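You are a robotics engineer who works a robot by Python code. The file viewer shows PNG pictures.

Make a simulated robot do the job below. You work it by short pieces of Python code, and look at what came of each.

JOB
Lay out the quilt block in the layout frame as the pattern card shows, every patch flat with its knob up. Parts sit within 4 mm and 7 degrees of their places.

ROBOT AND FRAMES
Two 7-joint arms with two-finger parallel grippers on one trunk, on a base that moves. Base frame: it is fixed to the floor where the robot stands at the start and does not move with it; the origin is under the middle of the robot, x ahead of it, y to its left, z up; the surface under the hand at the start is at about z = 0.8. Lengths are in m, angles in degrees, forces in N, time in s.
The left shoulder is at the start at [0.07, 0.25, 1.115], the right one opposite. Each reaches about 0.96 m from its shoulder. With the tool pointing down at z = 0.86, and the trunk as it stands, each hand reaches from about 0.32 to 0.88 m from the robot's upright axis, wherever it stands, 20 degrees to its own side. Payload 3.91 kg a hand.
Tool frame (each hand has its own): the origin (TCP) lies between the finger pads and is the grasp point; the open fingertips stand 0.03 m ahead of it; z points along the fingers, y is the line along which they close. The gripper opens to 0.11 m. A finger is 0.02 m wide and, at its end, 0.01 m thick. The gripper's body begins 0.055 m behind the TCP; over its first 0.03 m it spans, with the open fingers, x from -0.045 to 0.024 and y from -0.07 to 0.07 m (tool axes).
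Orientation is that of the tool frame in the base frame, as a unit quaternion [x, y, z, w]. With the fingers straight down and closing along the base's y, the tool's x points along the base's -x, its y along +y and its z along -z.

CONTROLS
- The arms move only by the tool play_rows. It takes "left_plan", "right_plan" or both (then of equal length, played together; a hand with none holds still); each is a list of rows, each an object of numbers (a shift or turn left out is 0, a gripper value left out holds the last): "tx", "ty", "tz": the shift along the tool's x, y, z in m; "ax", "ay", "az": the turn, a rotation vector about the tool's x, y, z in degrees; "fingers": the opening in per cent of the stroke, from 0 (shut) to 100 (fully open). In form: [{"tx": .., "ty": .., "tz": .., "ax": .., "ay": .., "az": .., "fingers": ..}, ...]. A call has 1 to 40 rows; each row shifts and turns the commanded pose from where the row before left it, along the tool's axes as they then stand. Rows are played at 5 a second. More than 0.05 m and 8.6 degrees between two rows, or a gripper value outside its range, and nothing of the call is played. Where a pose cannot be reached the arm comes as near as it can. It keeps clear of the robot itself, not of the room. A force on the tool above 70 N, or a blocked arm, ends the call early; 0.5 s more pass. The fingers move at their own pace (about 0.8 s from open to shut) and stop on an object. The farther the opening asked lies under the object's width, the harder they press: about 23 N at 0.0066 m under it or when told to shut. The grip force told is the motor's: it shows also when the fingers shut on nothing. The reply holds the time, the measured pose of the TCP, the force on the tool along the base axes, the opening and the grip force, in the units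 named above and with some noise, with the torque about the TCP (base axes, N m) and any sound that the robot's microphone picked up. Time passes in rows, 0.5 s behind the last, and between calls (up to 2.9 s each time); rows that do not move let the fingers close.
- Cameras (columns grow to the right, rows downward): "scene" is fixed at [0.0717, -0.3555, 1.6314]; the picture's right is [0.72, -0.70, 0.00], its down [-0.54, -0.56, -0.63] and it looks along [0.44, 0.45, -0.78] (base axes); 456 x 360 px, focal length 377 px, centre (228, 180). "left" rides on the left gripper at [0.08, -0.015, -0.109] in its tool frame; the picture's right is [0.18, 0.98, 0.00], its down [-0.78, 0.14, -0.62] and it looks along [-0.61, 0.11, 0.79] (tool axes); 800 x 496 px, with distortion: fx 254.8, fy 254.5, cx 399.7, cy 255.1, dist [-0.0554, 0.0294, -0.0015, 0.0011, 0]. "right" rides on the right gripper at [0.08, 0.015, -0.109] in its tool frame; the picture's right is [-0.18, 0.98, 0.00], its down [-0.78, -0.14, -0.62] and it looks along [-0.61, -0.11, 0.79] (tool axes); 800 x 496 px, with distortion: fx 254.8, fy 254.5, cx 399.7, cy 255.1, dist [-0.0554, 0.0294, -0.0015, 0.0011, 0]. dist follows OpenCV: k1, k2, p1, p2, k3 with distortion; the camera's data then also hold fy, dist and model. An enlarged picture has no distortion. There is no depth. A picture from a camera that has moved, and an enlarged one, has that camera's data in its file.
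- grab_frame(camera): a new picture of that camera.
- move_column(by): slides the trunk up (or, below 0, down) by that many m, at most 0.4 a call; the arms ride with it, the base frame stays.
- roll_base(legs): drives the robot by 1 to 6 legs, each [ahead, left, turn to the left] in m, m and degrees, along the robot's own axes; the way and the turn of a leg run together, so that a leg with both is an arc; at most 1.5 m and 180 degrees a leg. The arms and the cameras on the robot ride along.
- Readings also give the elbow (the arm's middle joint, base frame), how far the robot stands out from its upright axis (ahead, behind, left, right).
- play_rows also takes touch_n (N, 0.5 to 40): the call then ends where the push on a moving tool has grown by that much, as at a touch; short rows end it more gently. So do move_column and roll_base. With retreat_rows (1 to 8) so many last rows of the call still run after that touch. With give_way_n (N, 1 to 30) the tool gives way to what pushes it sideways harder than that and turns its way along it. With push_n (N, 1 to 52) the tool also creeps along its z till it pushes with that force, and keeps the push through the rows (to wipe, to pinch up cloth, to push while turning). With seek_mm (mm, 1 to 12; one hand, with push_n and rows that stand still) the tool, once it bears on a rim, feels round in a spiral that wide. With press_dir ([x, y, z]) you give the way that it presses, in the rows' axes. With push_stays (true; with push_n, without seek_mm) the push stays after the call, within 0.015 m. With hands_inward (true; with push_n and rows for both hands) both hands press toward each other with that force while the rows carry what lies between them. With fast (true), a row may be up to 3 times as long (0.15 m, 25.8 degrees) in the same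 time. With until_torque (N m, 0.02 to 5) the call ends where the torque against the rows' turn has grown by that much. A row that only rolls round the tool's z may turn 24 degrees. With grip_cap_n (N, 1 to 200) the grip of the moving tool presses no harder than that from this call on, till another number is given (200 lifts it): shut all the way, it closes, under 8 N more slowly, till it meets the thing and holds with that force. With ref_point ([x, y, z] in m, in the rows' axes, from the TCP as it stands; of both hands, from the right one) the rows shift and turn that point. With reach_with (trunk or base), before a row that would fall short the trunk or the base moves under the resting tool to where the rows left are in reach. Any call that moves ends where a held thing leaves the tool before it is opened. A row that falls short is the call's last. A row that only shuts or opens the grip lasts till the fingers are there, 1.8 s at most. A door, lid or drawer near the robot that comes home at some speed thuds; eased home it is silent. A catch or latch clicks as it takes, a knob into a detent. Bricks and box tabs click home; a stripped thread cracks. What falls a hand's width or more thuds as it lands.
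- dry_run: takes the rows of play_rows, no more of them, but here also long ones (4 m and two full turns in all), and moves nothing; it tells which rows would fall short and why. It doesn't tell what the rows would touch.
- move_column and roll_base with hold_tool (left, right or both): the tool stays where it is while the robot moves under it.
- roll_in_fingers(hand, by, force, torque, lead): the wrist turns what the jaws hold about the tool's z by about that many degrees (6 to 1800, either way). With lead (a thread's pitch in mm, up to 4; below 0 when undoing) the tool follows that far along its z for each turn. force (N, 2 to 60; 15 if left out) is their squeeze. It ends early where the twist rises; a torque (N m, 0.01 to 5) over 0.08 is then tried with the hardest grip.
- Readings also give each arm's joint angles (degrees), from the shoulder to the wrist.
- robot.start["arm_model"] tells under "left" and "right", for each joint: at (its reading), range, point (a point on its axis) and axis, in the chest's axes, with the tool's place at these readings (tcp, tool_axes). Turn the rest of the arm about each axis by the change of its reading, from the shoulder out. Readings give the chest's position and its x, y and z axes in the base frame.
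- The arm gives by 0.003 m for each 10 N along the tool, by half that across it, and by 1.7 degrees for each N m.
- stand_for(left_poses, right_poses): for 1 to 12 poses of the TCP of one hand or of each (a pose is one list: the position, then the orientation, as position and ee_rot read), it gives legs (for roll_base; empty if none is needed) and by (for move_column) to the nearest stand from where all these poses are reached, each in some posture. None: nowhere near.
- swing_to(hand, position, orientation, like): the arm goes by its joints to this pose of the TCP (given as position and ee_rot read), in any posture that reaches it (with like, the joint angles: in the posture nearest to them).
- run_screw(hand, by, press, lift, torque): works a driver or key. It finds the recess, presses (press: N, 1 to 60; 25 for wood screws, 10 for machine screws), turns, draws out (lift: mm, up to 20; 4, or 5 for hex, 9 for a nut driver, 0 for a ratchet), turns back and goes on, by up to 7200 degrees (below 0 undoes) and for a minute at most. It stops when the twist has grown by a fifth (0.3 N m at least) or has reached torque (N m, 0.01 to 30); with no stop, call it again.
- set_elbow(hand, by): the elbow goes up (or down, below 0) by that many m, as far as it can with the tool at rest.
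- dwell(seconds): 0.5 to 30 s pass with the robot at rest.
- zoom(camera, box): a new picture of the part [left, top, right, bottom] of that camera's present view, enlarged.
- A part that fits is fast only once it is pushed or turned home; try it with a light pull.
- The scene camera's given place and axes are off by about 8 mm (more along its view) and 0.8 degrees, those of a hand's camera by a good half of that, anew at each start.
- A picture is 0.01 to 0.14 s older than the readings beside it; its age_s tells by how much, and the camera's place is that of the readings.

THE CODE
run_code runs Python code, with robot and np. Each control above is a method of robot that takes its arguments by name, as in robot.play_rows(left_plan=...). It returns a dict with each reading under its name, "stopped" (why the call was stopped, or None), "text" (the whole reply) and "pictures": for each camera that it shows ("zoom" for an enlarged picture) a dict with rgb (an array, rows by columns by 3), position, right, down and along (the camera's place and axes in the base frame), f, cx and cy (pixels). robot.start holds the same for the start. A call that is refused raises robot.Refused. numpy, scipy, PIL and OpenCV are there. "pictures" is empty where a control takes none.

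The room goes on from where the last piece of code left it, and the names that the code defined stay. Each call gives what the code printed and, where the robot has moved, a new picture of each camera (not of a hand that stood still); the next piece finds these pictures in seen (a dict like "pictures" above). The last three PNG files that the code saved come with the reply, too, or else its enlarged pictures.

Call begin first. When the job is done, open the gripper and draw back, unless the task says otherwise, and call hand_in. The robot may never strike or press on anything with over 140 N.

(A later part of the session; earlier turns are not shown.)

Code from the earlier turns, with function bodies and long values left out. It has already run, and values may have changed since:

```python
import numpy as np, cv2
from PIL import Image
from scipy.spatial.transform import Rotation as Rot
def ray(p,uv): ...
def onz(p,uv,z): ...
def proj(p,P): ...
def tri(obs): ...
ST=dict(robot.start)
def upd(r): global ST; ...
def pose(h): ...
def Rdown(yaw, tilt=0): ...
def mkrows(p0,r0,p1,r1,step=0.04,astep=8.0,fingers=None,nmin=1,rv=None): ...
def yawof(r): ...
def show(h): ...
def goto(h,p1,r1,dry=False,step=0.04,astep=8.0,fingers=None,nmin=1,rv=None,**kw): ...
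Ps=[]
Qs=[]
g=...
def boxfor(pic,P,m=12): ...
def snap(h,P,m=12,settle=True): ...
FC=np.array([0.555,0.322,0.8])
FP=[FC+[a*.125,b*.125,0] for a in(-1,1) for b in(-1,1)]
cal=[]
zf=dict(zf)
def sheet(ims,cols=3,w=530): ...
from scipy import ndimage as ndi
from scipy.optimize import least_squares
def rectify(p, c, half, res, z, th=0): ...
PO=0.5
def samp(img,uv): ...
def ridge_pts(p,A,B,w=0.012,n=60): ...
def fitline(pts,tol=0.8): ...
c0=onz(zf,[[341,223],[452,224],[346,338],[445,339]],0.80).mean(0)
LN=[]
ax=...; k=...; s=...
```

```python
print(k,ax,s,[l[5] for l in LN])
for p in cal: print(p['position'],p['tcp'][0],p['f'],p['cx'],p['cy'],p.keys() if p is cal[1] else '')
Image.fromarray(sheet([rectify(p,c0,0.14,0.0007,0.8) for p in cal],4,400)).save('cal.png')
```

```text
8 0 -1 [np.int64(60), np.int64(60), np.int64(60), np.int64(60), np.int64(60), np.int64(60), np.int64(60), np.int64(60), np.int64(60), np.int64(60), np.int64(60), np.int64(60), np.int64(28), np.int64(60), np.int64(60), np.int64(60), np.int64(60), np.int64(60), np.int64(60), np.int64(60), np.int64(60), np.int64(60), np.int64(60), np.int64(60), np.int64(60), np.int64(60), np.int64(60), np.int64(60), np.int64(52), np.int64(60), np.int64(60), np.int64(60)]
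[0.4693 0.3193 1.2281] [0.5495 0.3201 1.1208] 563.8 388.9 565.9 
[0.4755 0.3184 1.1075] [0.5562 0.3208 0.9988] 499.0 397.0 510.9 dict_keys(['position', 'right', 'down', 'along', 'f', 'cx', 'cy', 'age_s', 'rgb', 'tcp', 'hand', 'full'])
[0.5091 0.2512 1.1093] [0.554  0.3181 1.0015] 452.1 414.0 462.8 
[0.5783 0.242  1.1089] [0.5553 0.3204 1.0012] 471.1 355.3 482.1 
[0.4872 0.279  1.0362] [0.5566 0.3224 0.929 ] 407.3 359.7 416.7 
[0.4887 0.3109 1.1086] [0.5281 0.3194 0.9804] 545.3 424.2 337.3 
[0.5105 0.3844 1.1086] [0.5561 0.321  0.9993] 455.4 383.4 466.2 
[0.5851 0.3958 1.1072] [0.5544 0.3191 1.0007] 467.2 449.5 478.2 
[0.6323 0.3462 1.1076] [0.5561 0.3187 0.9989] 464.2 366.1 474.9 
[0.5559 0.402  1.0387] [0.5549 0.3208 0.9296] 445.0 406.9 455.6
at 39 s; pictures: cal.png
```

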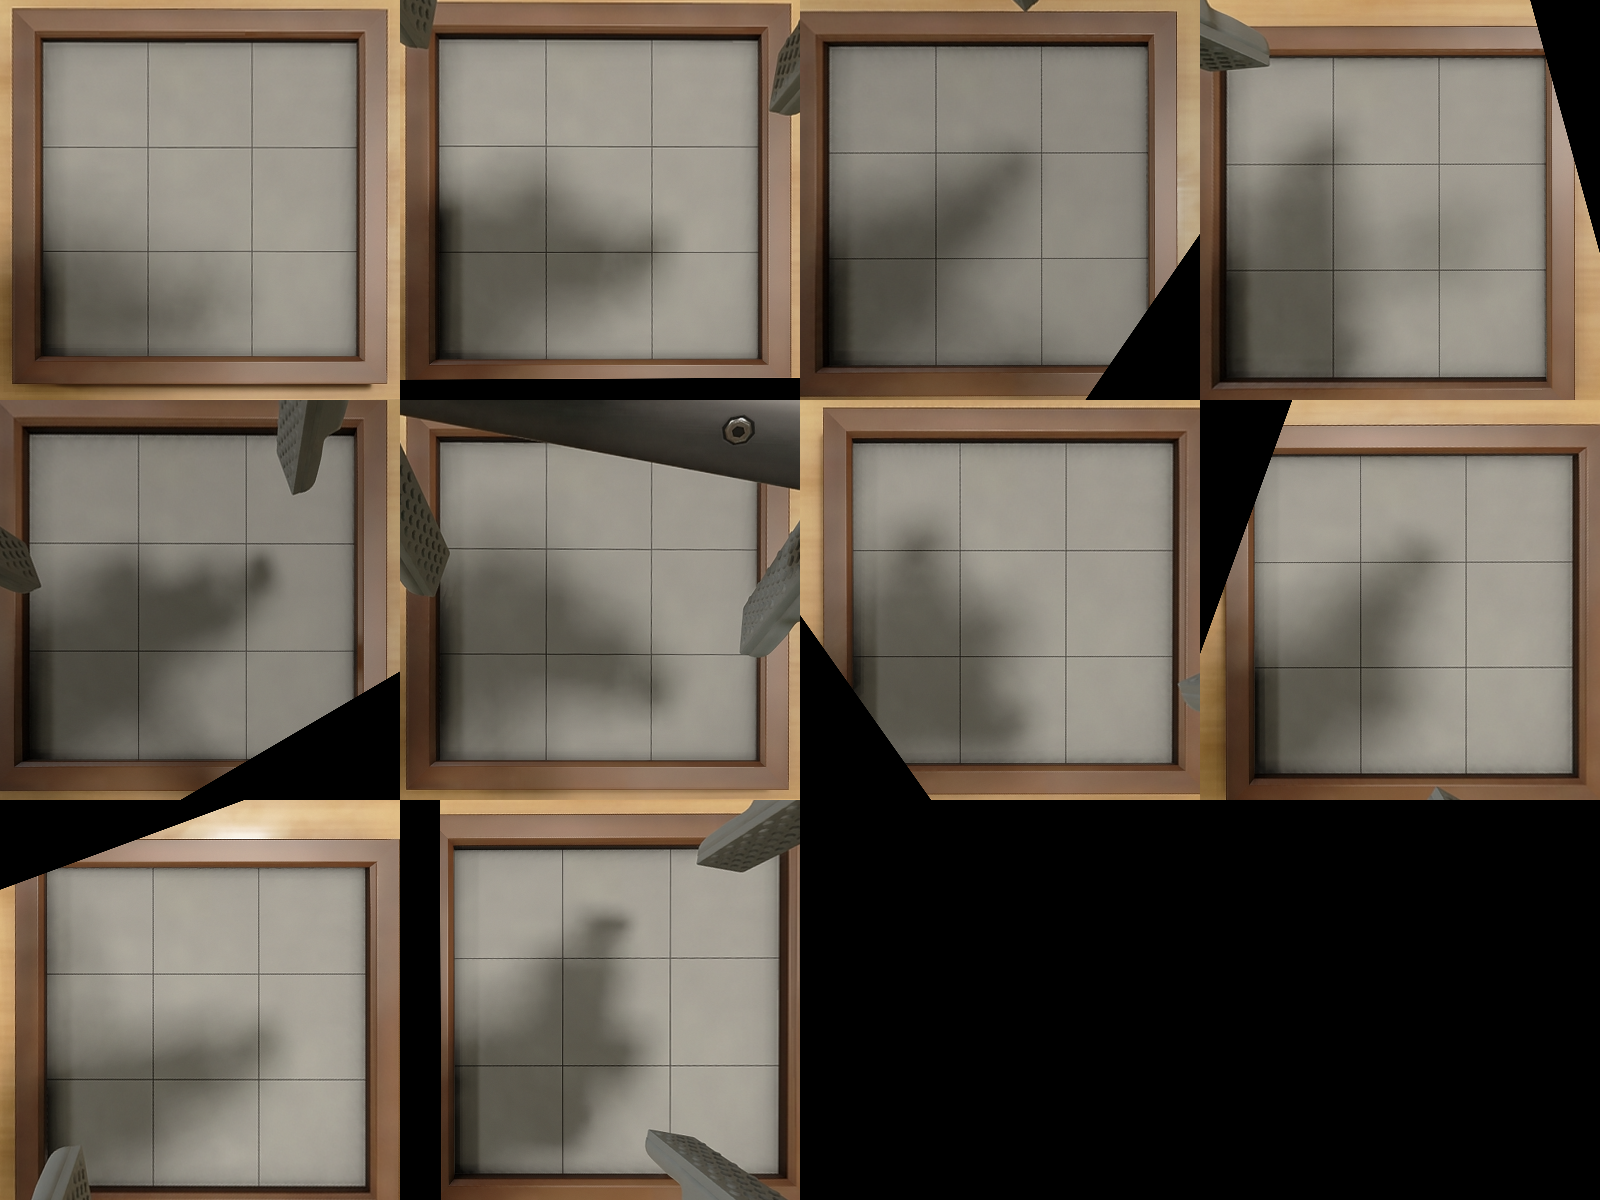

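```python
c0=np.array([0.549,0.325,0.8])
LN=[]
for k,p in enumerate(cal):
    for ax in(0,1):
        for s in(-1,1):
            e=np.eye(3);A=c0+e[ax]*s*0.0365-e[1-ax]*0.088;B=c0+e[ax]*s*0.0365+e[1-ax]*0.088
            pts=ridge_pts(p,A,B,0.022)
            a,b,n=fitline(pts);LN.append((k,ax,s,a,b,int(n)))
print([l[5] for l in LN])
def corr(p,m):
    Rc=np.c_[p['right'],p['down'],p['along']];U,_,Vt=np.linalg.svd(Rc);Rc=U@Vt
    q=dict(p);q['position']=p['position']+Rc@m[:3];Rn=Rc@Rot.from_rotvec(m[3:6]).as_matrix()
    q['right'],q['down'],q['along']=Rn.T;return q
def res(x):
    m=x[:6];cx,cy,zz,th,pit=x[6:11];E=np.array([[np.cos(th),np.sin(th)],[-np.sin(th),np.cos(th)]]);o=[]
    for k,ax,s,a,b,n in LN:
        P=onz(corr(cal[k],m),[a,b],zz)
        o+=list(((P[:,:2]-[cx,cy])@E[ax]-s*pit/2)*1000)
    return np.array(o)
sol=least_squares(res,np.r_[np.zeros(6),c0[0],c0[1],0.8,0,0.07],x_scale=0.001)
print(sol.x,np.degrees(sol.x[[3,4,5,9]]),np.sqrt(np.mean(sol.fun**2)));print(np.round(sol.fun.reshape(len(cal),-1),2))
J=sol.jac;print(np.sqrt(np.diag(np.linalg.inv(J.T@J)))*np.std(sol.fun)*2)
```

```text
[60, 60, 60, 60, 60, 60, 60, 60, 60, 60, 60, 60, 60, 60, 60, 60, 60, 60, 60, 60, 60, 60, 60, 60, 60, 60, 60, 60, 60, 60, 60, 60, 60, 60, 60, 60, 60, 60, 58, 60]
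[ 0.0006 -0.0013 -0.0053  0.0015 -0.0036 -0.0005  0.5491  0.3226  0.8212 -0.0014  0.0696] [ 0.0869 -0.2082 -0.0305 -0.0782] 0.5548556926285493
[[-0.07  0.09 -0.04  0.17 -0.42 -0.53 -0.33 -0.47]
 [-0.82 -0.74 -0.78 -0.75  0.36  0.41  0.49  0.48]
 [-0.47 -0.66 -0.48 -0.67 -0.37 -0.24 -0.34 -0.27]
 [-0.2  -0.39 -0.   -0.19  0.36  0.53  0.57  0.66]
 [ 0.82  0.87  0.65  0.87 -0.28 -0.34 -0.36 -0.37]
 [-0.04  0.19 -0.22  0.21  0.13 -0.05 -0.11  0.02]
 [ 0.04 -0.01  0.25  0.27 -0.93 -1.04 -0.83 -0.82]
 [ 1.44  1.22  1.21  0.98  0.67  0.73  0.39  0.53]
 [-0.77 -0.76 -0.84 -0.86  0.03  0.04 -0.01  0.01]
 [ 0.2   0.1   0.22 -0.01  0.55  0.31  0.41  0.4 ]]
[0.0013 0.0025 0.0022 0.005  0.0057 0.0061 0.0002 0.0002 0.0049 0.0077 0.0013]
at 39 s; pictures: none, as the robot has not moved
```

```python
MNT={'left':sol.x[:6].copy()}
goto('left',[0.549,0.3226,0.90],Rdown(0),fingers=0);show('left')
upd(robot.dwell(seconds=0.5));show('left')
zfing=robot.zoom(camera='left',box=[320,160,480,260])['pictures']['zoom']
p,r_=pose('left')
r=goto('left',[p[0],p[1],0.82],r_,step=0.002,touch_n=2.0);show('left');print(r['text'])
```

```text
left p [0.5474 0.3226 0.8994] yaw 0.5 z [-0.004 -0.004 -1.   ] F [-0.1, 0.6, -0.5] open 0.0 g 17.7 J [65.8, 57.8, -80.1, 105.0, 75.1, -82.8, 47.5] t 41.7
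left p [0.5475 0.3227 0.8999] yaw 0.3 z [-0.004 -0.004 -1.   ] F [-0.2, -0.1, 0.2] open 0.0 g 18.0 J [65.9, 57.8, -80.1, 105.0, 75.2, -82.8, 47.3] t 42.5
STOPPED: stopped in row 27 (left hand): the force on the tool changed by as much as was asked; the commanded pose now lies on the row's line, as far along as the tool got
left p [0.549  0.3226 0.8505] yaw 0.3 z [-0.004 -0.006 -1.   ] F [-1.3, -0.3, 0.0] open 0.0 g 17.9 J [61.6, 56.2, -81.4, 101.8, 71.6, -78.3, 46.6] t 48.4
t: 48.4
left_position: [0.549, 0.3226, 0.8505]
left_ee_rot: [-0.003, 1.0, -0.003, -0.002]
left_force: [-1.3, -0.3, 0.0]
left_torque: [0.01, -0.03, 0.0]
left_opening: 0.0
left_grasp_force: 17.9
left_joint angles: [61.6, 56.2, -81.4, 101.8, 71.6, -78.3, 46.6]
left_elbow: [0.2827, 0.5696, 1.1248]
right_position: [0.4305, -0.2537, 1.2604]
right_ee_rot: [0.001, 1.0, 0.0, -0.001]
right_force: [-0.4, 0.7, 0.6]
right_torque: [0.02, -0.02, 0.0]
right_opening: 0.1098
right_grasp_force: 0.1
right_joint angles: [101.0, 54.6, -65.0, 120.3, -65.6, 115.1, -107.4]
right_elbow: [0.312, -0.5671, 1.2898]
left joints allow a turn about the tool's z of: [220.0, -130.0]
trunk travel left (down, up): [-0.668, 0.272]
robot x, y, heading: [-0.0013, 0.0005, 0.0]
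stands out: [0.603, 0.29, 0.649, 0.645]
chest position: [0.0035, 0.0005, 1.2311]
chest axes: [[1.0, 0.0, -0.0034], [0.0, 1.0, -0.0001], [0.0034, 0.0001, 1.0]]
stopped in row 27 (left hand): the force on the tool changed by as much as was asked; the commanded pose now lies on the row's line, as far along as the tool got
at 48 s; pictures: scene, left, 089_zoom.png
```

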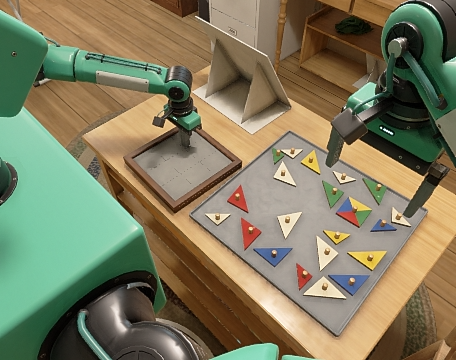

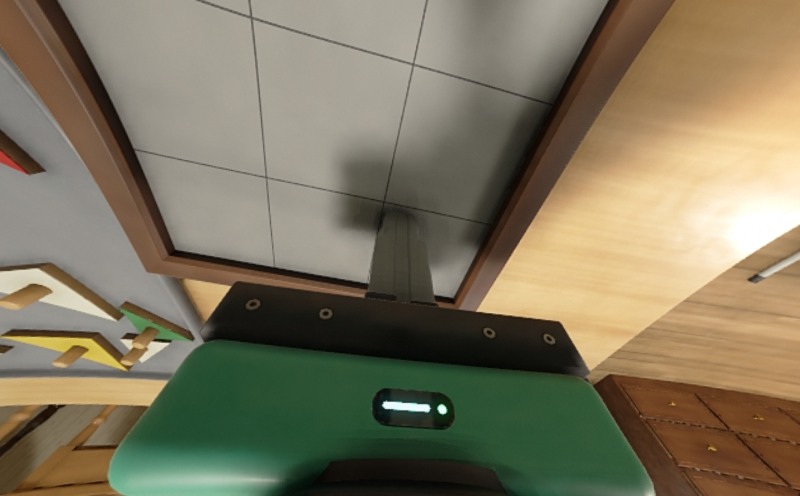

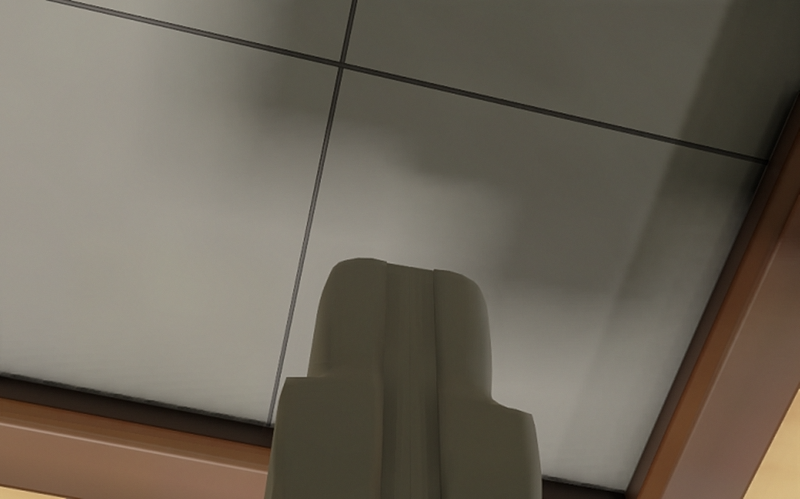

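```python
LOG=[]
def upd(r):
    global ST
    for k,v in r.items():
        if k not in('pictures',): ST[k]=v
    LOG.append(r.get('text'))
    for ln in (r.get('text') or '').split('\n'):
        if any(w in ln.lower() for w in('sound','heard','thud','click','microphone','short','left the','slip')): print('NOTE:',ln)
    if r.get('stopped'): print('STOPPED:',r['stopped'])
    return r
ztouch=snap('left',[[0.549+a,0.3226+b,0.82] for a in(-.08,.06) for b in(-.08,.08)])
r=goto('left',[0.549,0.3226,0.90],Rdown(0));show('left')
r=goto('left',[0.52,0.29,1.03],Rdown(-10),fingers=100);show('left')
z1=snap('left',[np.array([0.51,0.29,0.82])+[a*.15,b*.15,0] for a in(-1,1) for b in(-1,1)])
Image.fromarray(sheet([rectify(corr(p,MNT['left']),[0.53,0.30],0.2,0.0005,0.8205) for p in (cal[0],z1)],2,800)).save('a.png')
sc=robot.zoom(camera='scene',box=[110,80,270,220])['pictures']['zoom']
Image.fromarray(sc['rgb']).save('b.png')
```

```text
left p [0.5473 0.3216 0.9003] yaw 0.0 z [ 0.     0.002 -1.   ] F [0.2, -0.2, 0.8] open 0.0 g 18.0 J [64.9, 57.7, -79.0, 105.3, 74.2, -83.3, 47.1] t 49.7
left p [0.5206 0.2906 1.0275] yaw -9.9 z [ 0.0078 -0.0027 -1.    ] F [1.3, -0.4, 0.1] open 0.1097 g 0.1 J [74.5, 58.5, -73.4, 115.2, 83.7, -96.1, 45.2] t 51.3
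at 52 s; pictures: scene, left, a.png, b.png
```

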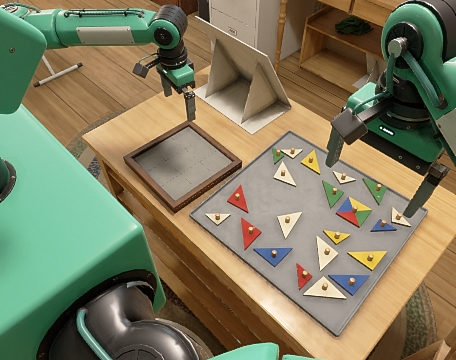

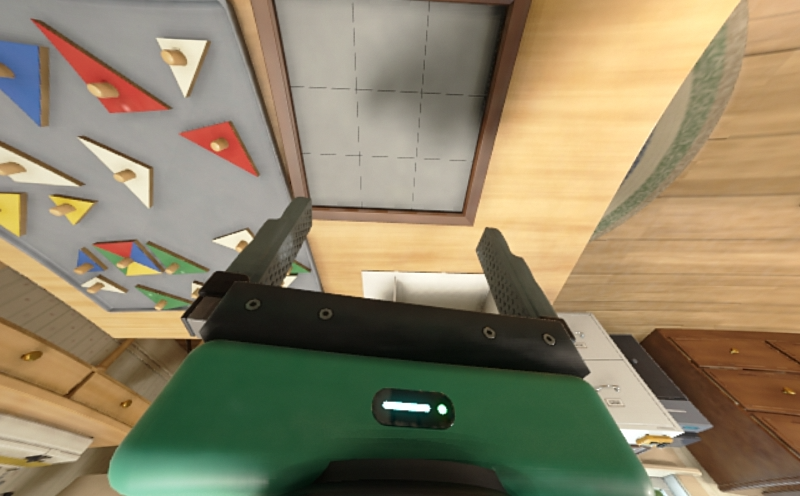

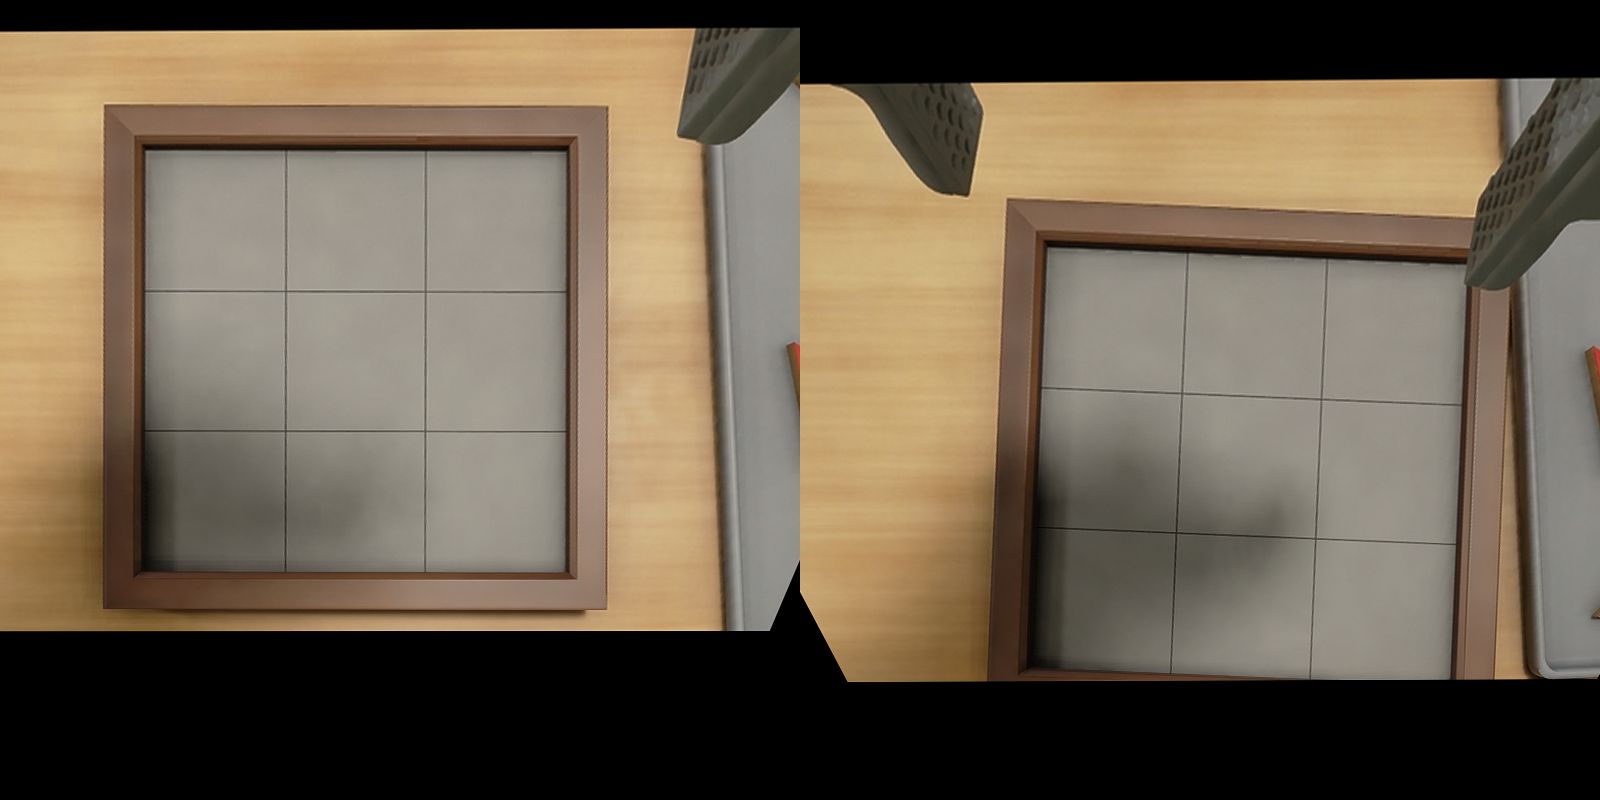

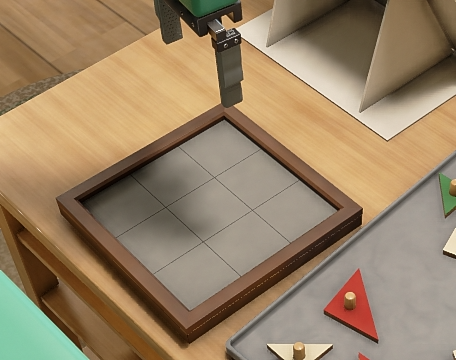

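```python
CMD={'left':pose('left'),'right':pose('right')}
def play(h,rows,**kw):
    p,rr=CMD[h]
    for i in range(0,len(rows),40):
        r=upd(robot.play_rows(**{h+'_plan':rows[i:i+40]},**kw))
        if r.get('stopped'):
            CMD[h]=(pose(h)[0],rr if all(abs(w.get(a,0))<1e-9 for w in rows for a in('ax','ay','az')) else pose(h)[1]);return r
        for w in rows[i:i+40]:
            p=p+rr.apply([w.get('tx',0),w.get('ty',0),w.get('tz',0)])
            rr=rr*Rot.from_rotvec(np.radians([w.get('ax',0),w.get('ay',0),w.get('az',0)]))
        CMD[h]=(p,rr)
    return r
def goto(h,p1,r1=None,dry=False,step=0.04,astep=8.0,fingers=None,nmin=1,rv=None,**kw):
    p0,r0=CMD[h]
    if r1 is None: r1=r0
    rows=mkrows(p0,r0,p1,r1,step,astep,fingers,nmin,rv)
    if dry: return robot.dry_run(**{h+'_plan':rows[:40]})['text']
    return play(h,rows,**kw)
tv=[]
def sq(c,hx,hy,z): return [[c[0]+a*hx,c[1]+b*hy,z] for a in(-1,1) for b in(-1,1)]
for (x,y,zz_,yaw,c) in [(0.53,0.03,1.02,-10,(0.52,0.0)),(0.68,0.02,1.02,-20,(0.72,0.0)),(0.60,-0.12,1.02,-60,(0.62,-0.17)),(0.50,-0.13,1.02,-70,(0.52,-0.2))]:
    t=goto('left',[x,y,zz_],Rdown(yaw),dry=True)
    if 'every row' not in t: print(t);continue
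    goto('left',[x,y,zz_],Rdown(yaw));tv.append(snap('left',sq(c,0.14,0.16,0.81)));show('left')
Image.fromarray(sheet([c['rgb'] for c in tv],2,800)).save('a.png')
Image.fromarray(sheet([rectify(corr(p,MNT['left']),[0.61,-0.1],0.26,0.00065,0.811) for p in tv],2,800)).save('b.png')
```

```text
left p [0.5303 0.0294 1.0222] yaw -10.0 z [ 0.004  -0.0003 -1.    ] F [-0.5, 0.0, -0.1] open 0.1097 g 0.1 J [77.9, 22.8, -78.4, 104.3, 80.2, -99.1, 69.7] t 54.7
left p [0.6805 0.0203 1.0208] yaw -20.1 z [ 0.0023  0.0016 -1.    ] F [-0.7, -0.8, -0.4] open 0.1097 g 0.0 J [81.3, 13.1, -78.8, 72.0, 78.7, -95.8, 37.2] t 56.7
left p [ 0.599  -0.1202  1.0218] yaw -60.2 z [-0.0045  0.0003 -1.    ] F [0.2, 0.2, 0.1] open 0.1097 g 0.0 J [82.0, -0.4, -81.5, 73.3, 79.9, -95.8, 12.6] t 59.2
left p [ 0.4988 -0.1299  1.022 ] yaw -70.4 z [-0.0021  0.0039 -1.    ] F [0.3, -0.4, 0.2] open 0.1097 g 0.1 J [80.8, 1.2, -83.2, 90.9, 80.7, -96.8, 18.3] t 60.9
at 61 s; pictures: scene, left, a.png, b.png
```

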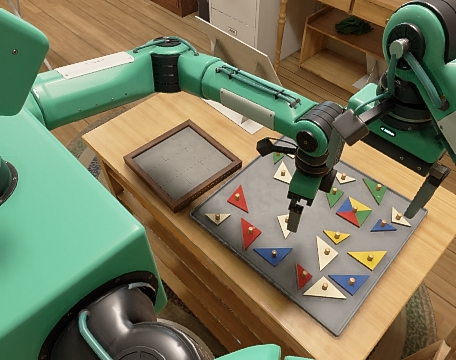

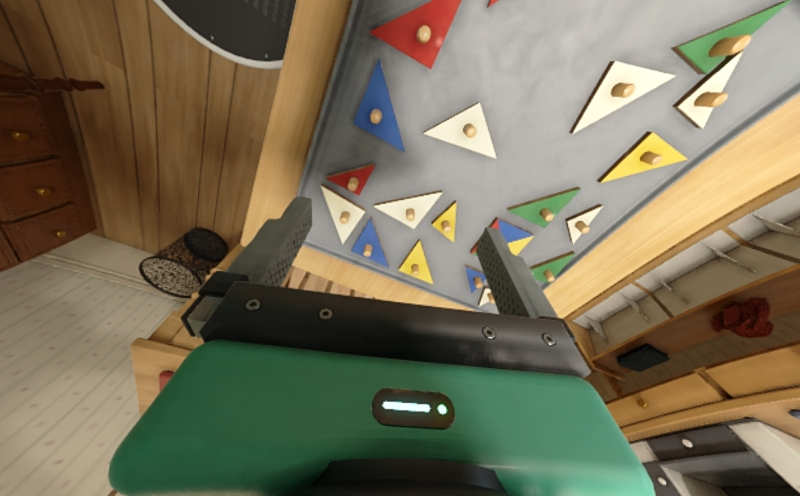

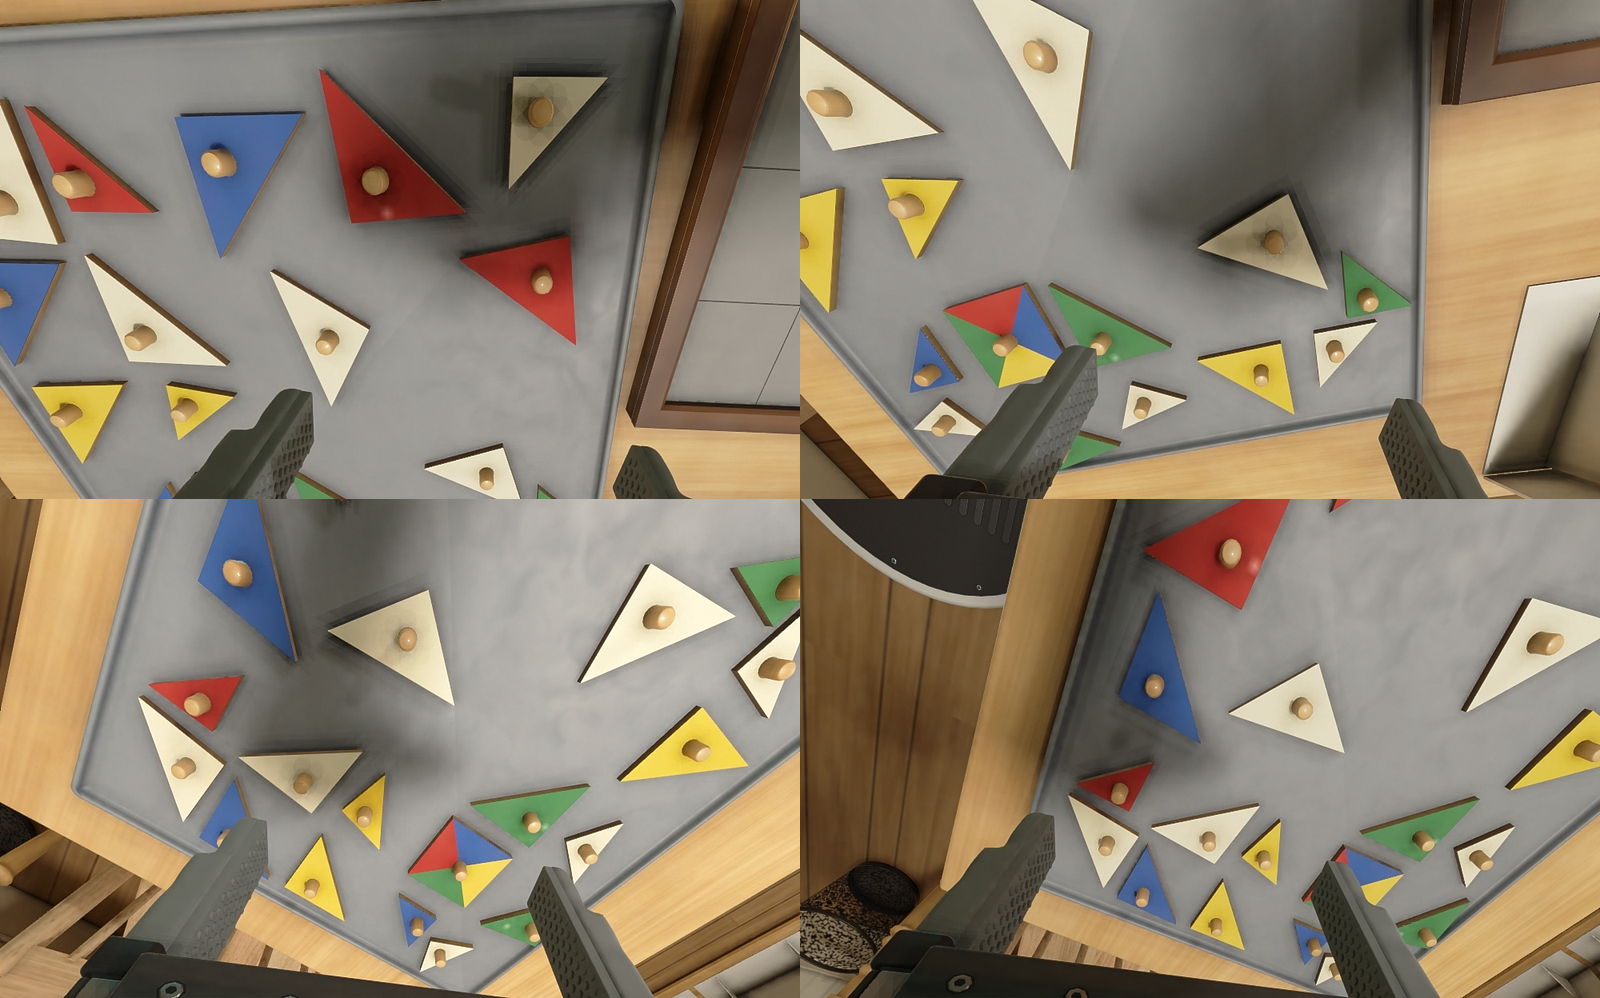

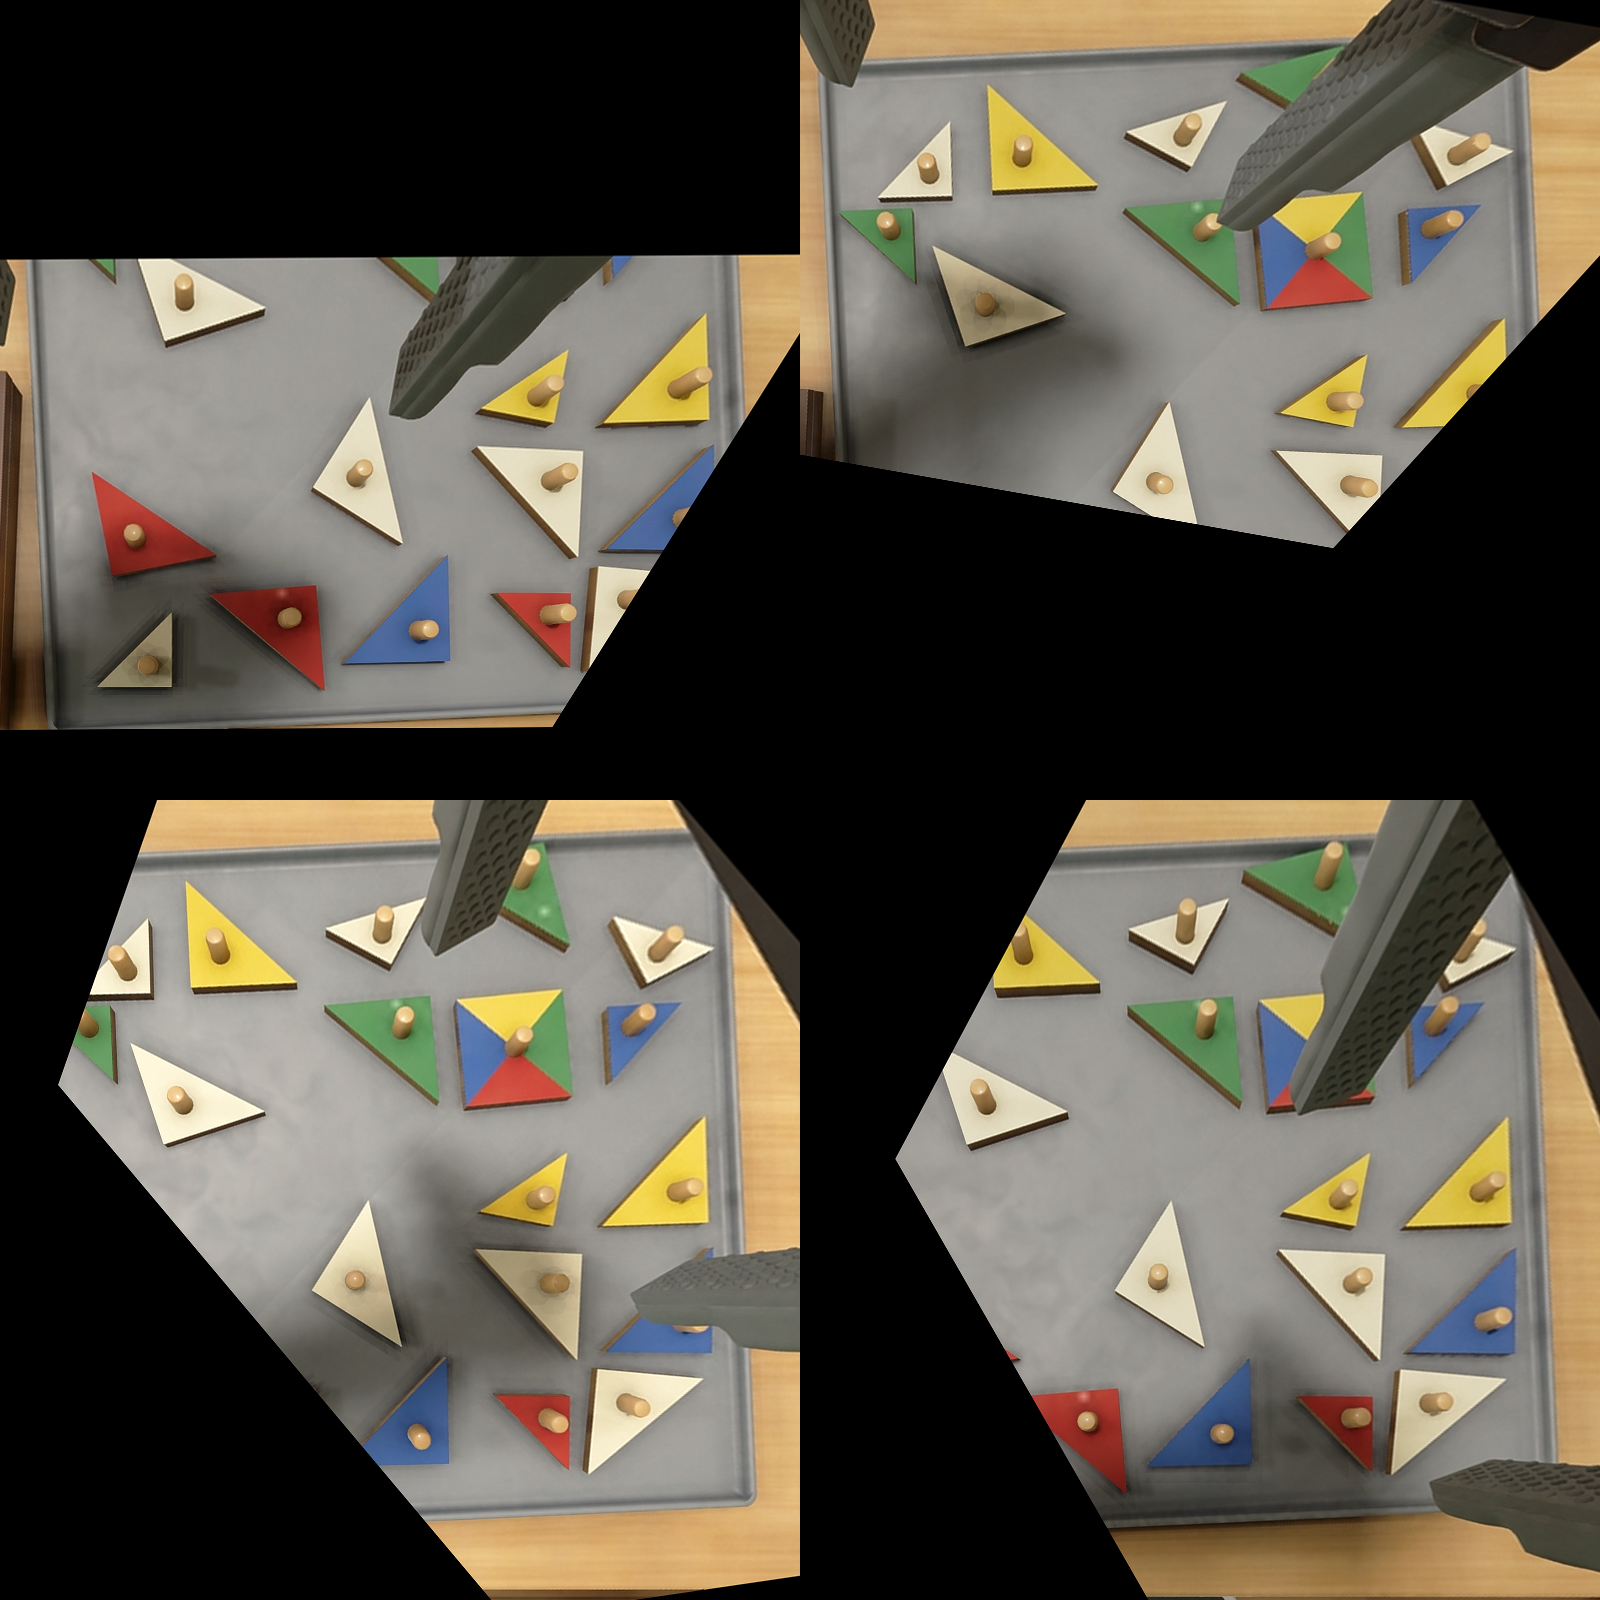

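```python
t=goto('right',[0.36,-0.50,1.28],dry=True);print(t)
if 'every row' in t: goto('right',[0.36,-0.50,1.28]);show('right')
def px2w(c,r): return np.array([0.87-r*0.00065,0.16-c*0.00065])
raw={'RL1':[(112,575),(93,472),(216,555)],'CS1':[(171,686),(171,614),(98,686)],'RL2':[(316,586),(212,595),(324,689)],'BL1':[(449,660),(447,556),(344,663)],
'CL1':[(313,487),(370,398),(402,542)],'RS':[(570,594),(496,594),(570,665)],'CL2':[(582,451),(477,447),(577,555)],'YS':[(554,422),(481,408),(567,350)],'YL1':[(709,418),(706,314),(602,423)],
'CS2':[(151,196),(149,123),(79,197)],'YL2':[(193,190),(188,86),(297,185)],'GS':[(112,209),(41,211),(115,281)],'CL3':[(167,346),(134,247),(265,313)],'CS3':[(390,164),(327,132),(426,102)],
'GL1':[(430,196),(325,206),(438,300)],'BS':[(607,205),(681,203),(609,277)],'CS4':[(644,180),(614,117),(712,148)],'CL4':[(595,570),(702,579),(588,673)],'BL2':[(712,552),(712,448),(607,551)],'GL2':[(547,42),(444,73),(568,143)]}
PC={}
for k,v in raw.items():
    V=np.array([px2w(*a) for a in v]);c=V.mean(0);d=V[0]-c
    PC[k]=np.array([c[0],c[1],np.arctan2(d[1],d[0])])
V=np.array([px2w(*a) for a in [(457,200),(561,190),(571,295),(467,303)]]);c=V.mean(0);d=(V[2]+V[3])/2-c
PC['SQ']=np.array([c[0],c[1],np.arctan2(d[1],d[0])])  # angle points to the red side
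SIZE={'L':0.0675,'S':0.047,'Q':0.068}
def kind(n): return n[1]
def poly(kd,s=None):
    s=SIZE[kd] if s is None else s
    if kd=='Q': return np.array([[1,-1],[1,1],[-1,1],[-1,-1]])*s/2
    h=s/np.sqrt(2)
    return np.array([[2*h/3,0],[-h/3,h],[-h/3,-h]])
def R2(t): return np.array([[np.cos(t),-np.sin(t)],[np.sin(t),np.cos(t)]])
def place(V,q): return V@R2(q[2]).T+q[:2]
def edge_pts(p,kd,q,z,w=0.002,n=24,mask=None,inn=0.0008,t0=0.1):
    # points where the top face's colour ends, per edge; returns list of (edge, uv)
    if 'lab' not in p:
        p['lab']=cv2.GaussianBlur(np.sqrt(p['rgb'].astype(np.float32)+4)*16,(0,0),0.7)
    img=p['lab'];Hh,W=img.shape[:2]
    V=place(poly(kd),q);out=[]
    s=np.arange(-w-inn,w+0.0006,0.00005)
    for e in range(len(V)):
        a,b=V[e],V[(e+1)%len(V)];d=(b-a)/np.linalg.norm(b-a);nn=np.array([d[1],-d[0]])
        for t in np.linspace(t0,1-t0,n):
            P=np.c_[a+(b-a)*t+np.outer(s,nn),np.full(len(s),z)];uv=proj(p,P)
            if uv.min()<3 or uv[:,0].max()>W-3 or uv[:,1].max()>Hh-3: continue
            if mask is not None and samp(mask,uv).max()>0.01: continue
            c=np.stack([samp(img[...,k],uv) for k in range(3)],1)
            c0=c[:8].mean(0);D=np.linalg.norm(c-c0,axis=1)
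            ppm=np.linalg.norm(uv[-1]-uv[0])/(len(s)-1) # px per sample
            k=max(2,int(round(2.2/ppm)))
            idx=np.where(D>22)[0]
            if len(idx)==0 or idx[0]<9: continue
            i=idx[0];lo=max(0,i-k);hi=min(len(s)-1,i+k)
            gr=np.linalg.norm(np.gradient(c,axis=0),axis=1);gr=ndi.gaussian_filter1d(gr,max(1,0.4/ppm))
            j=lo+np.argmax(gr[lo:hi+1])
            out.append((e,uv[j]))
    return out
def edge_res(p,pts,kd,q,z,s=None):
    V=place(poly(kd,s),q);e=np.array([a for a,_ in pts]);P=onz(p,[b for _,b in pts],z)[:,:2]
    D=np.roll(V,-1,0)-V;D/=np.linalg.norm(D,axis=1)[:,None];N=np.c_[D[:,1],-D[:,0]]
    return ((P-V[e])*N[e]).sum(1)*1000
def fitpiece(p,kd,q,z,ws=(0.003,0.0015,0.001),mask=None,size=False):
    q=np.array(q,float);s=None
    for w in ws:
        pts=edge_pts(p,kd,q,z,w,mask=mask,t0=0.2 if w>0.002 else 0.1)
        if len(pts)<12: return None
        x0=np.r_[q,SIZE[kd]] if size else q
        f=lambda x: edge_res(p,pts,kd,x[:3],z,x[3] if size else None)
        so=least_squares(f,x0,x_scale=[1e-3,1e-3,0.03,1e-3][:len(x0)],loss='soft_l1',f_scale=0.3)
        so=least_squares(f,so.x,x_scale=[1e-3,1e-3,0.03,1e-3][:len(x0)],loss='cauchy',f_scale=0.15)
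        q=so.x[:3]
    ok=np.abs(so.fun)<0.4
    cnt=[int(sum(o and a==e for o,(a,_) in zip(ok,pts))) for e in range(len(poly(kd)))]
    return dict(q=q,s=so.x[3] if size else None,cnt=cnt,rms=float(np.sqrt(np.mean(so.fun[ok]**2))) if ok.any() else 9,pts=[a for a,o in zip(pts,ok) if o])
tvc=[corr(p,MNT['left']) for p in tv]
OBS={}
for n,q in PC.items():
    for k,p in enumerate(tvc):
        f=fitpiece(p,kind(n),q,0.811,size=True)
        if f and min(f['cnt'])>=12:
            OBS[(n,k)]=f;print(n,k,np.round(f['q'][:2]*1000,1),round(np.degrees(f['q'][2]),1),round(f['s']*1000,2),f['cnt'],round(f['rms'],2))
```

```text
right hand would fall short: row 6, 7 (row 6: joint 1, 6 at its end (1 is at the shoulder); short by 0.009 m and 0.0 degrees; another posture of the arm reaches the last pose; with reach_with the robot looks for a place from which the rows are in reach)
RL1 0 [522.8  68.9] 146.2 69.13 [24, 24, 24] 0.07
CS1 0 [439.7  64.5] -135.0 48.96 [24, 24, 24] 0.05
RL2 0 [464.4 -24. ] -40.2 70.35 [24, 22, 24] 0.09
RL2 3 [462.7 -25.7] -40.4 69.23 [21, 15, 24] 0.07
BL1 0 [ 462.8 -109.1] -133.7 69.22 [24, 24, 24] 0.06
BL1 2 [ 461.  -108.4] -133.7 69.08 [24, 21, 16] 0.08
BL1 3 [ 460.8 -110.3] -133.7 69.16 [24, 24, 24] 0.09
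CL1 0 [560.4 -75.3] 102.8 69.61 [24, 24, 24] 0.06
CL1 2 [558.5 -74.5] 102.8 69.37 [24, 24, 24] 0.06
CL1 3 [558.4 -76.3] 102.8 69.41 [24, 24, 24] 0.08
RS 0 [ 468.4 -194.9] -45.5 48.14 [24, 24, 17] 0.06
RS 2 [ 466.8 -193.9] -45.7 49.08 [14, 22, 19] 0.14
RS 3 [ 466.1 -196. ] -45.6 48.47 [24, 24, 19] 0.09
CL2 0 [ 554.7 -194.8] -47.7 69.6 [23, 24, 24] 0.08
CL2 2 [ 552.8 -194.2] -47.6 69.43 [24, 24, 24] 0.07
CL2 3 [ 552.6 -196.1] -47.6 69.69 [24, 24, 24] 0.11
YS 0 [ 614.1 -187.3] -146.1 48.8 [17, 24, 24] 0.09
YS 1 [ 611.2 -186.9] -145.9 48.52 [18, 24, 24] 0.08
YS 2 [ 612.2 -186.6] -146.1 48.69 [24, 24, 24] 0.09
YS 3 [ 612.  -188.5] -146.1 48.83 [24, 24, 24] 0.1
YL1 0 [ 619.5 -277.4] -133.1 69.5 [19, 24, 24] 0.1
YL1 2 [ 617.7 -276.8] -133.2 69.51 [24, 24, 24] 0.12
YL1 3 [ 617.5 -278.8] -133.2 69.86 [16, 23, 22] 0.16
CS2 1 [758.3  77.9] -133.6 48.76 [24, 24, 24] 0.09
YL2 1 [770.2  13. ] 137.6 69.23 [24, 24, 24] 0.09
YL2 2 [772.2  14. ] 137.6 69.59 [24, 24, 24] 0.08
GS 1 [717.3 102.2] -42.6 51.28 [18, 22, 24] 0.13
CL3 0 [677.5  38. ] 153.0 69.96 [19, 16, 17] 0.16
CL3 1 [673.7  37.8] 153.1 69.37 [24, 24, 24] 0.06
CL3 2 [675.2  38.8] 153.1 69.66 [24, 24, 24] 0.06
CL3 3 [675.   36.7] 153.0 69.55 [24, 22, 18] 0.06
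CS3 1 [783.4 -87.9] -163.1 49.01 [24, 24, 22] 0.12
CS3 2 [785.4 -87.4] -163.1 49.23 [22, 20, 19] 0.11
CS3 3 [785.  -89.3] -163.1 49.41 [23, 17, 17] 0.15
GL1 1 [716.1 -99.1] -40.0 69.11 [22, 24, 17] 0.1
GL1 2 [717.7 -98.6] -39.9 69.43 [22, 24, 24] 0.1
GL1 3 [ 717.4 -100.6] -40.0 69.45 [18, 24, 24] 0.13
BS 1 [ 718.8 -251.5] 48.4 48.85 [17, 20, 21] 0.14
BS 2 [ 720.4 -251.8] 48.4 48.9 [23, 24, 18] 0.14
CS4 1 [ 771.1 -267.4] 162.4 48.88 [24, 12, 20] 0.1
CS4 2 [ 773.1 -267.4] 162.6 50.23 [14, 17, 15] 0.15
CL4 2 [ 475.  -249.3] 39.9 69.43 [24, 24, 24] 0.07
CL4 3 [ 474.7 -251.2] 39.9 69.61 [24, 24, 24] 0.11
BL2 3 [ 533.5 -282. ] -135.7 68.7 [22, 24, 24] 0.12
SQ 1 [ 707.3 -174.5] -174.4 69.67 [22, 23, 16, 17] 0.14
SQ 2 [ 708.9 -174.5] -174.3 70.3 [21, 23, 24, 23] 0.19
at 61 s; pictures: scene
```

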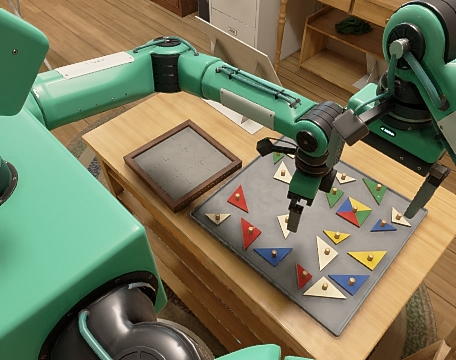

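```python
for n in PC:
    qs=[OBS[k]['q'] for k in OBS if k[0]==n]
    if qs: PC[n]=np.mean(qs,0)
SIZE.update(L=0.0693,S=0.0488,Q=0.0696)
t=goto('right',[0.42,-0.45,1.22],dry=True);print(t)
if 'every row' in t: goto('right',[0.42,-0.45,1.22]);show('right')
def PZ(x,y,z,yaw=0): return [float(x),float(y),float(z)]+[float(a) for a in Rdown(yaw).as_quat()]
L=[PZ(*PC[n][:2],zz,-20) for n in('CS4','GL2','BL2','CS1') for zz in(0.84,0.93)]+[PZ(0.41,0.37,0.86),PZ(0.59,0.37,0.86),PZ(0.41,0.19,0.86)]
print(robot.stand_for(left_poses=L)['text'])
q=PC['CL1']
goto('left',[q[0]+0.02,q[1],0.90],Rdown(-10));c1=snap('left',sq(q,0.05,0.05,0.811),m=0);show('left')
goto('left',[q[0]-0.03,q[1],0.88],Rdown(-10));c2=snap('left',sq(q,0.05,0.05,0.811),m=0);show('left')
goto('left',[q[0],q[1],0.93],Rdown(-10))
goto('left',[0.56,0.31,0.93],Rdown(-10));goto('left',[0.56,0.31,0.89],Rdown(-10));c3=snap('left',sq((0.6,0.37),0.025,0.025,0.825),m=0);show('left')
c4=snap('left',sq((0.53,0.28),0.09,0.11,0.825),m=0)
Image.fromarray(sheet([c['rgb'] for c in (c1,c2,c3,c4)],2,800)).save('a.png')
```

```text
every row is in reach
right p [ 0.4196 -0.4507  1.2227] yaw -0.1 z [-0.002  0.    -1.   ] F [0.5, 0.5, -0.6] open 0.1098 g 0.0 J [102.7, 82.0, -73.8, 117.2, -74.4, 114.4, -141.2] t 63.3
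legs: [[0.0, -0.3, 0.0], [0.0, 0.0, -30.0]]
by: -0.1
left p [ 0.5779 -0.076   0.9029] yaw -10.2 z [ 0.0007  0.008  -1.    ] F [-0.6, 0.5, -0.1] open 0.1097 g 0.0 J [70.6, 6.1, -84.6, 79.8, 70.1, -89.9, 62.7] t 65.9
left p [ 0.5277 -0.0765  0.8814] yaw -10.1 z [-0.004   0.0004 -1.    ] F [-0.7, -0.7, 0.3] open 0.1097 g 0.1 J [68.1, 8.1, -86.8, 88.3, 68.3, -89.3, 69.6] t 67.3
left p [0.5597 0.3096 0.8914] yaw -10.2 z [-0.0042 -0.0016 -1.    ] F [0.1, 0.6, 0.1] open 0.1097 g 0.1 J [65.9, 55.1, -81.0, 102.4, 74.3, -82.3, 37.2] t 72.0
at 73 s; pictures: scene, right, left, a.png
```

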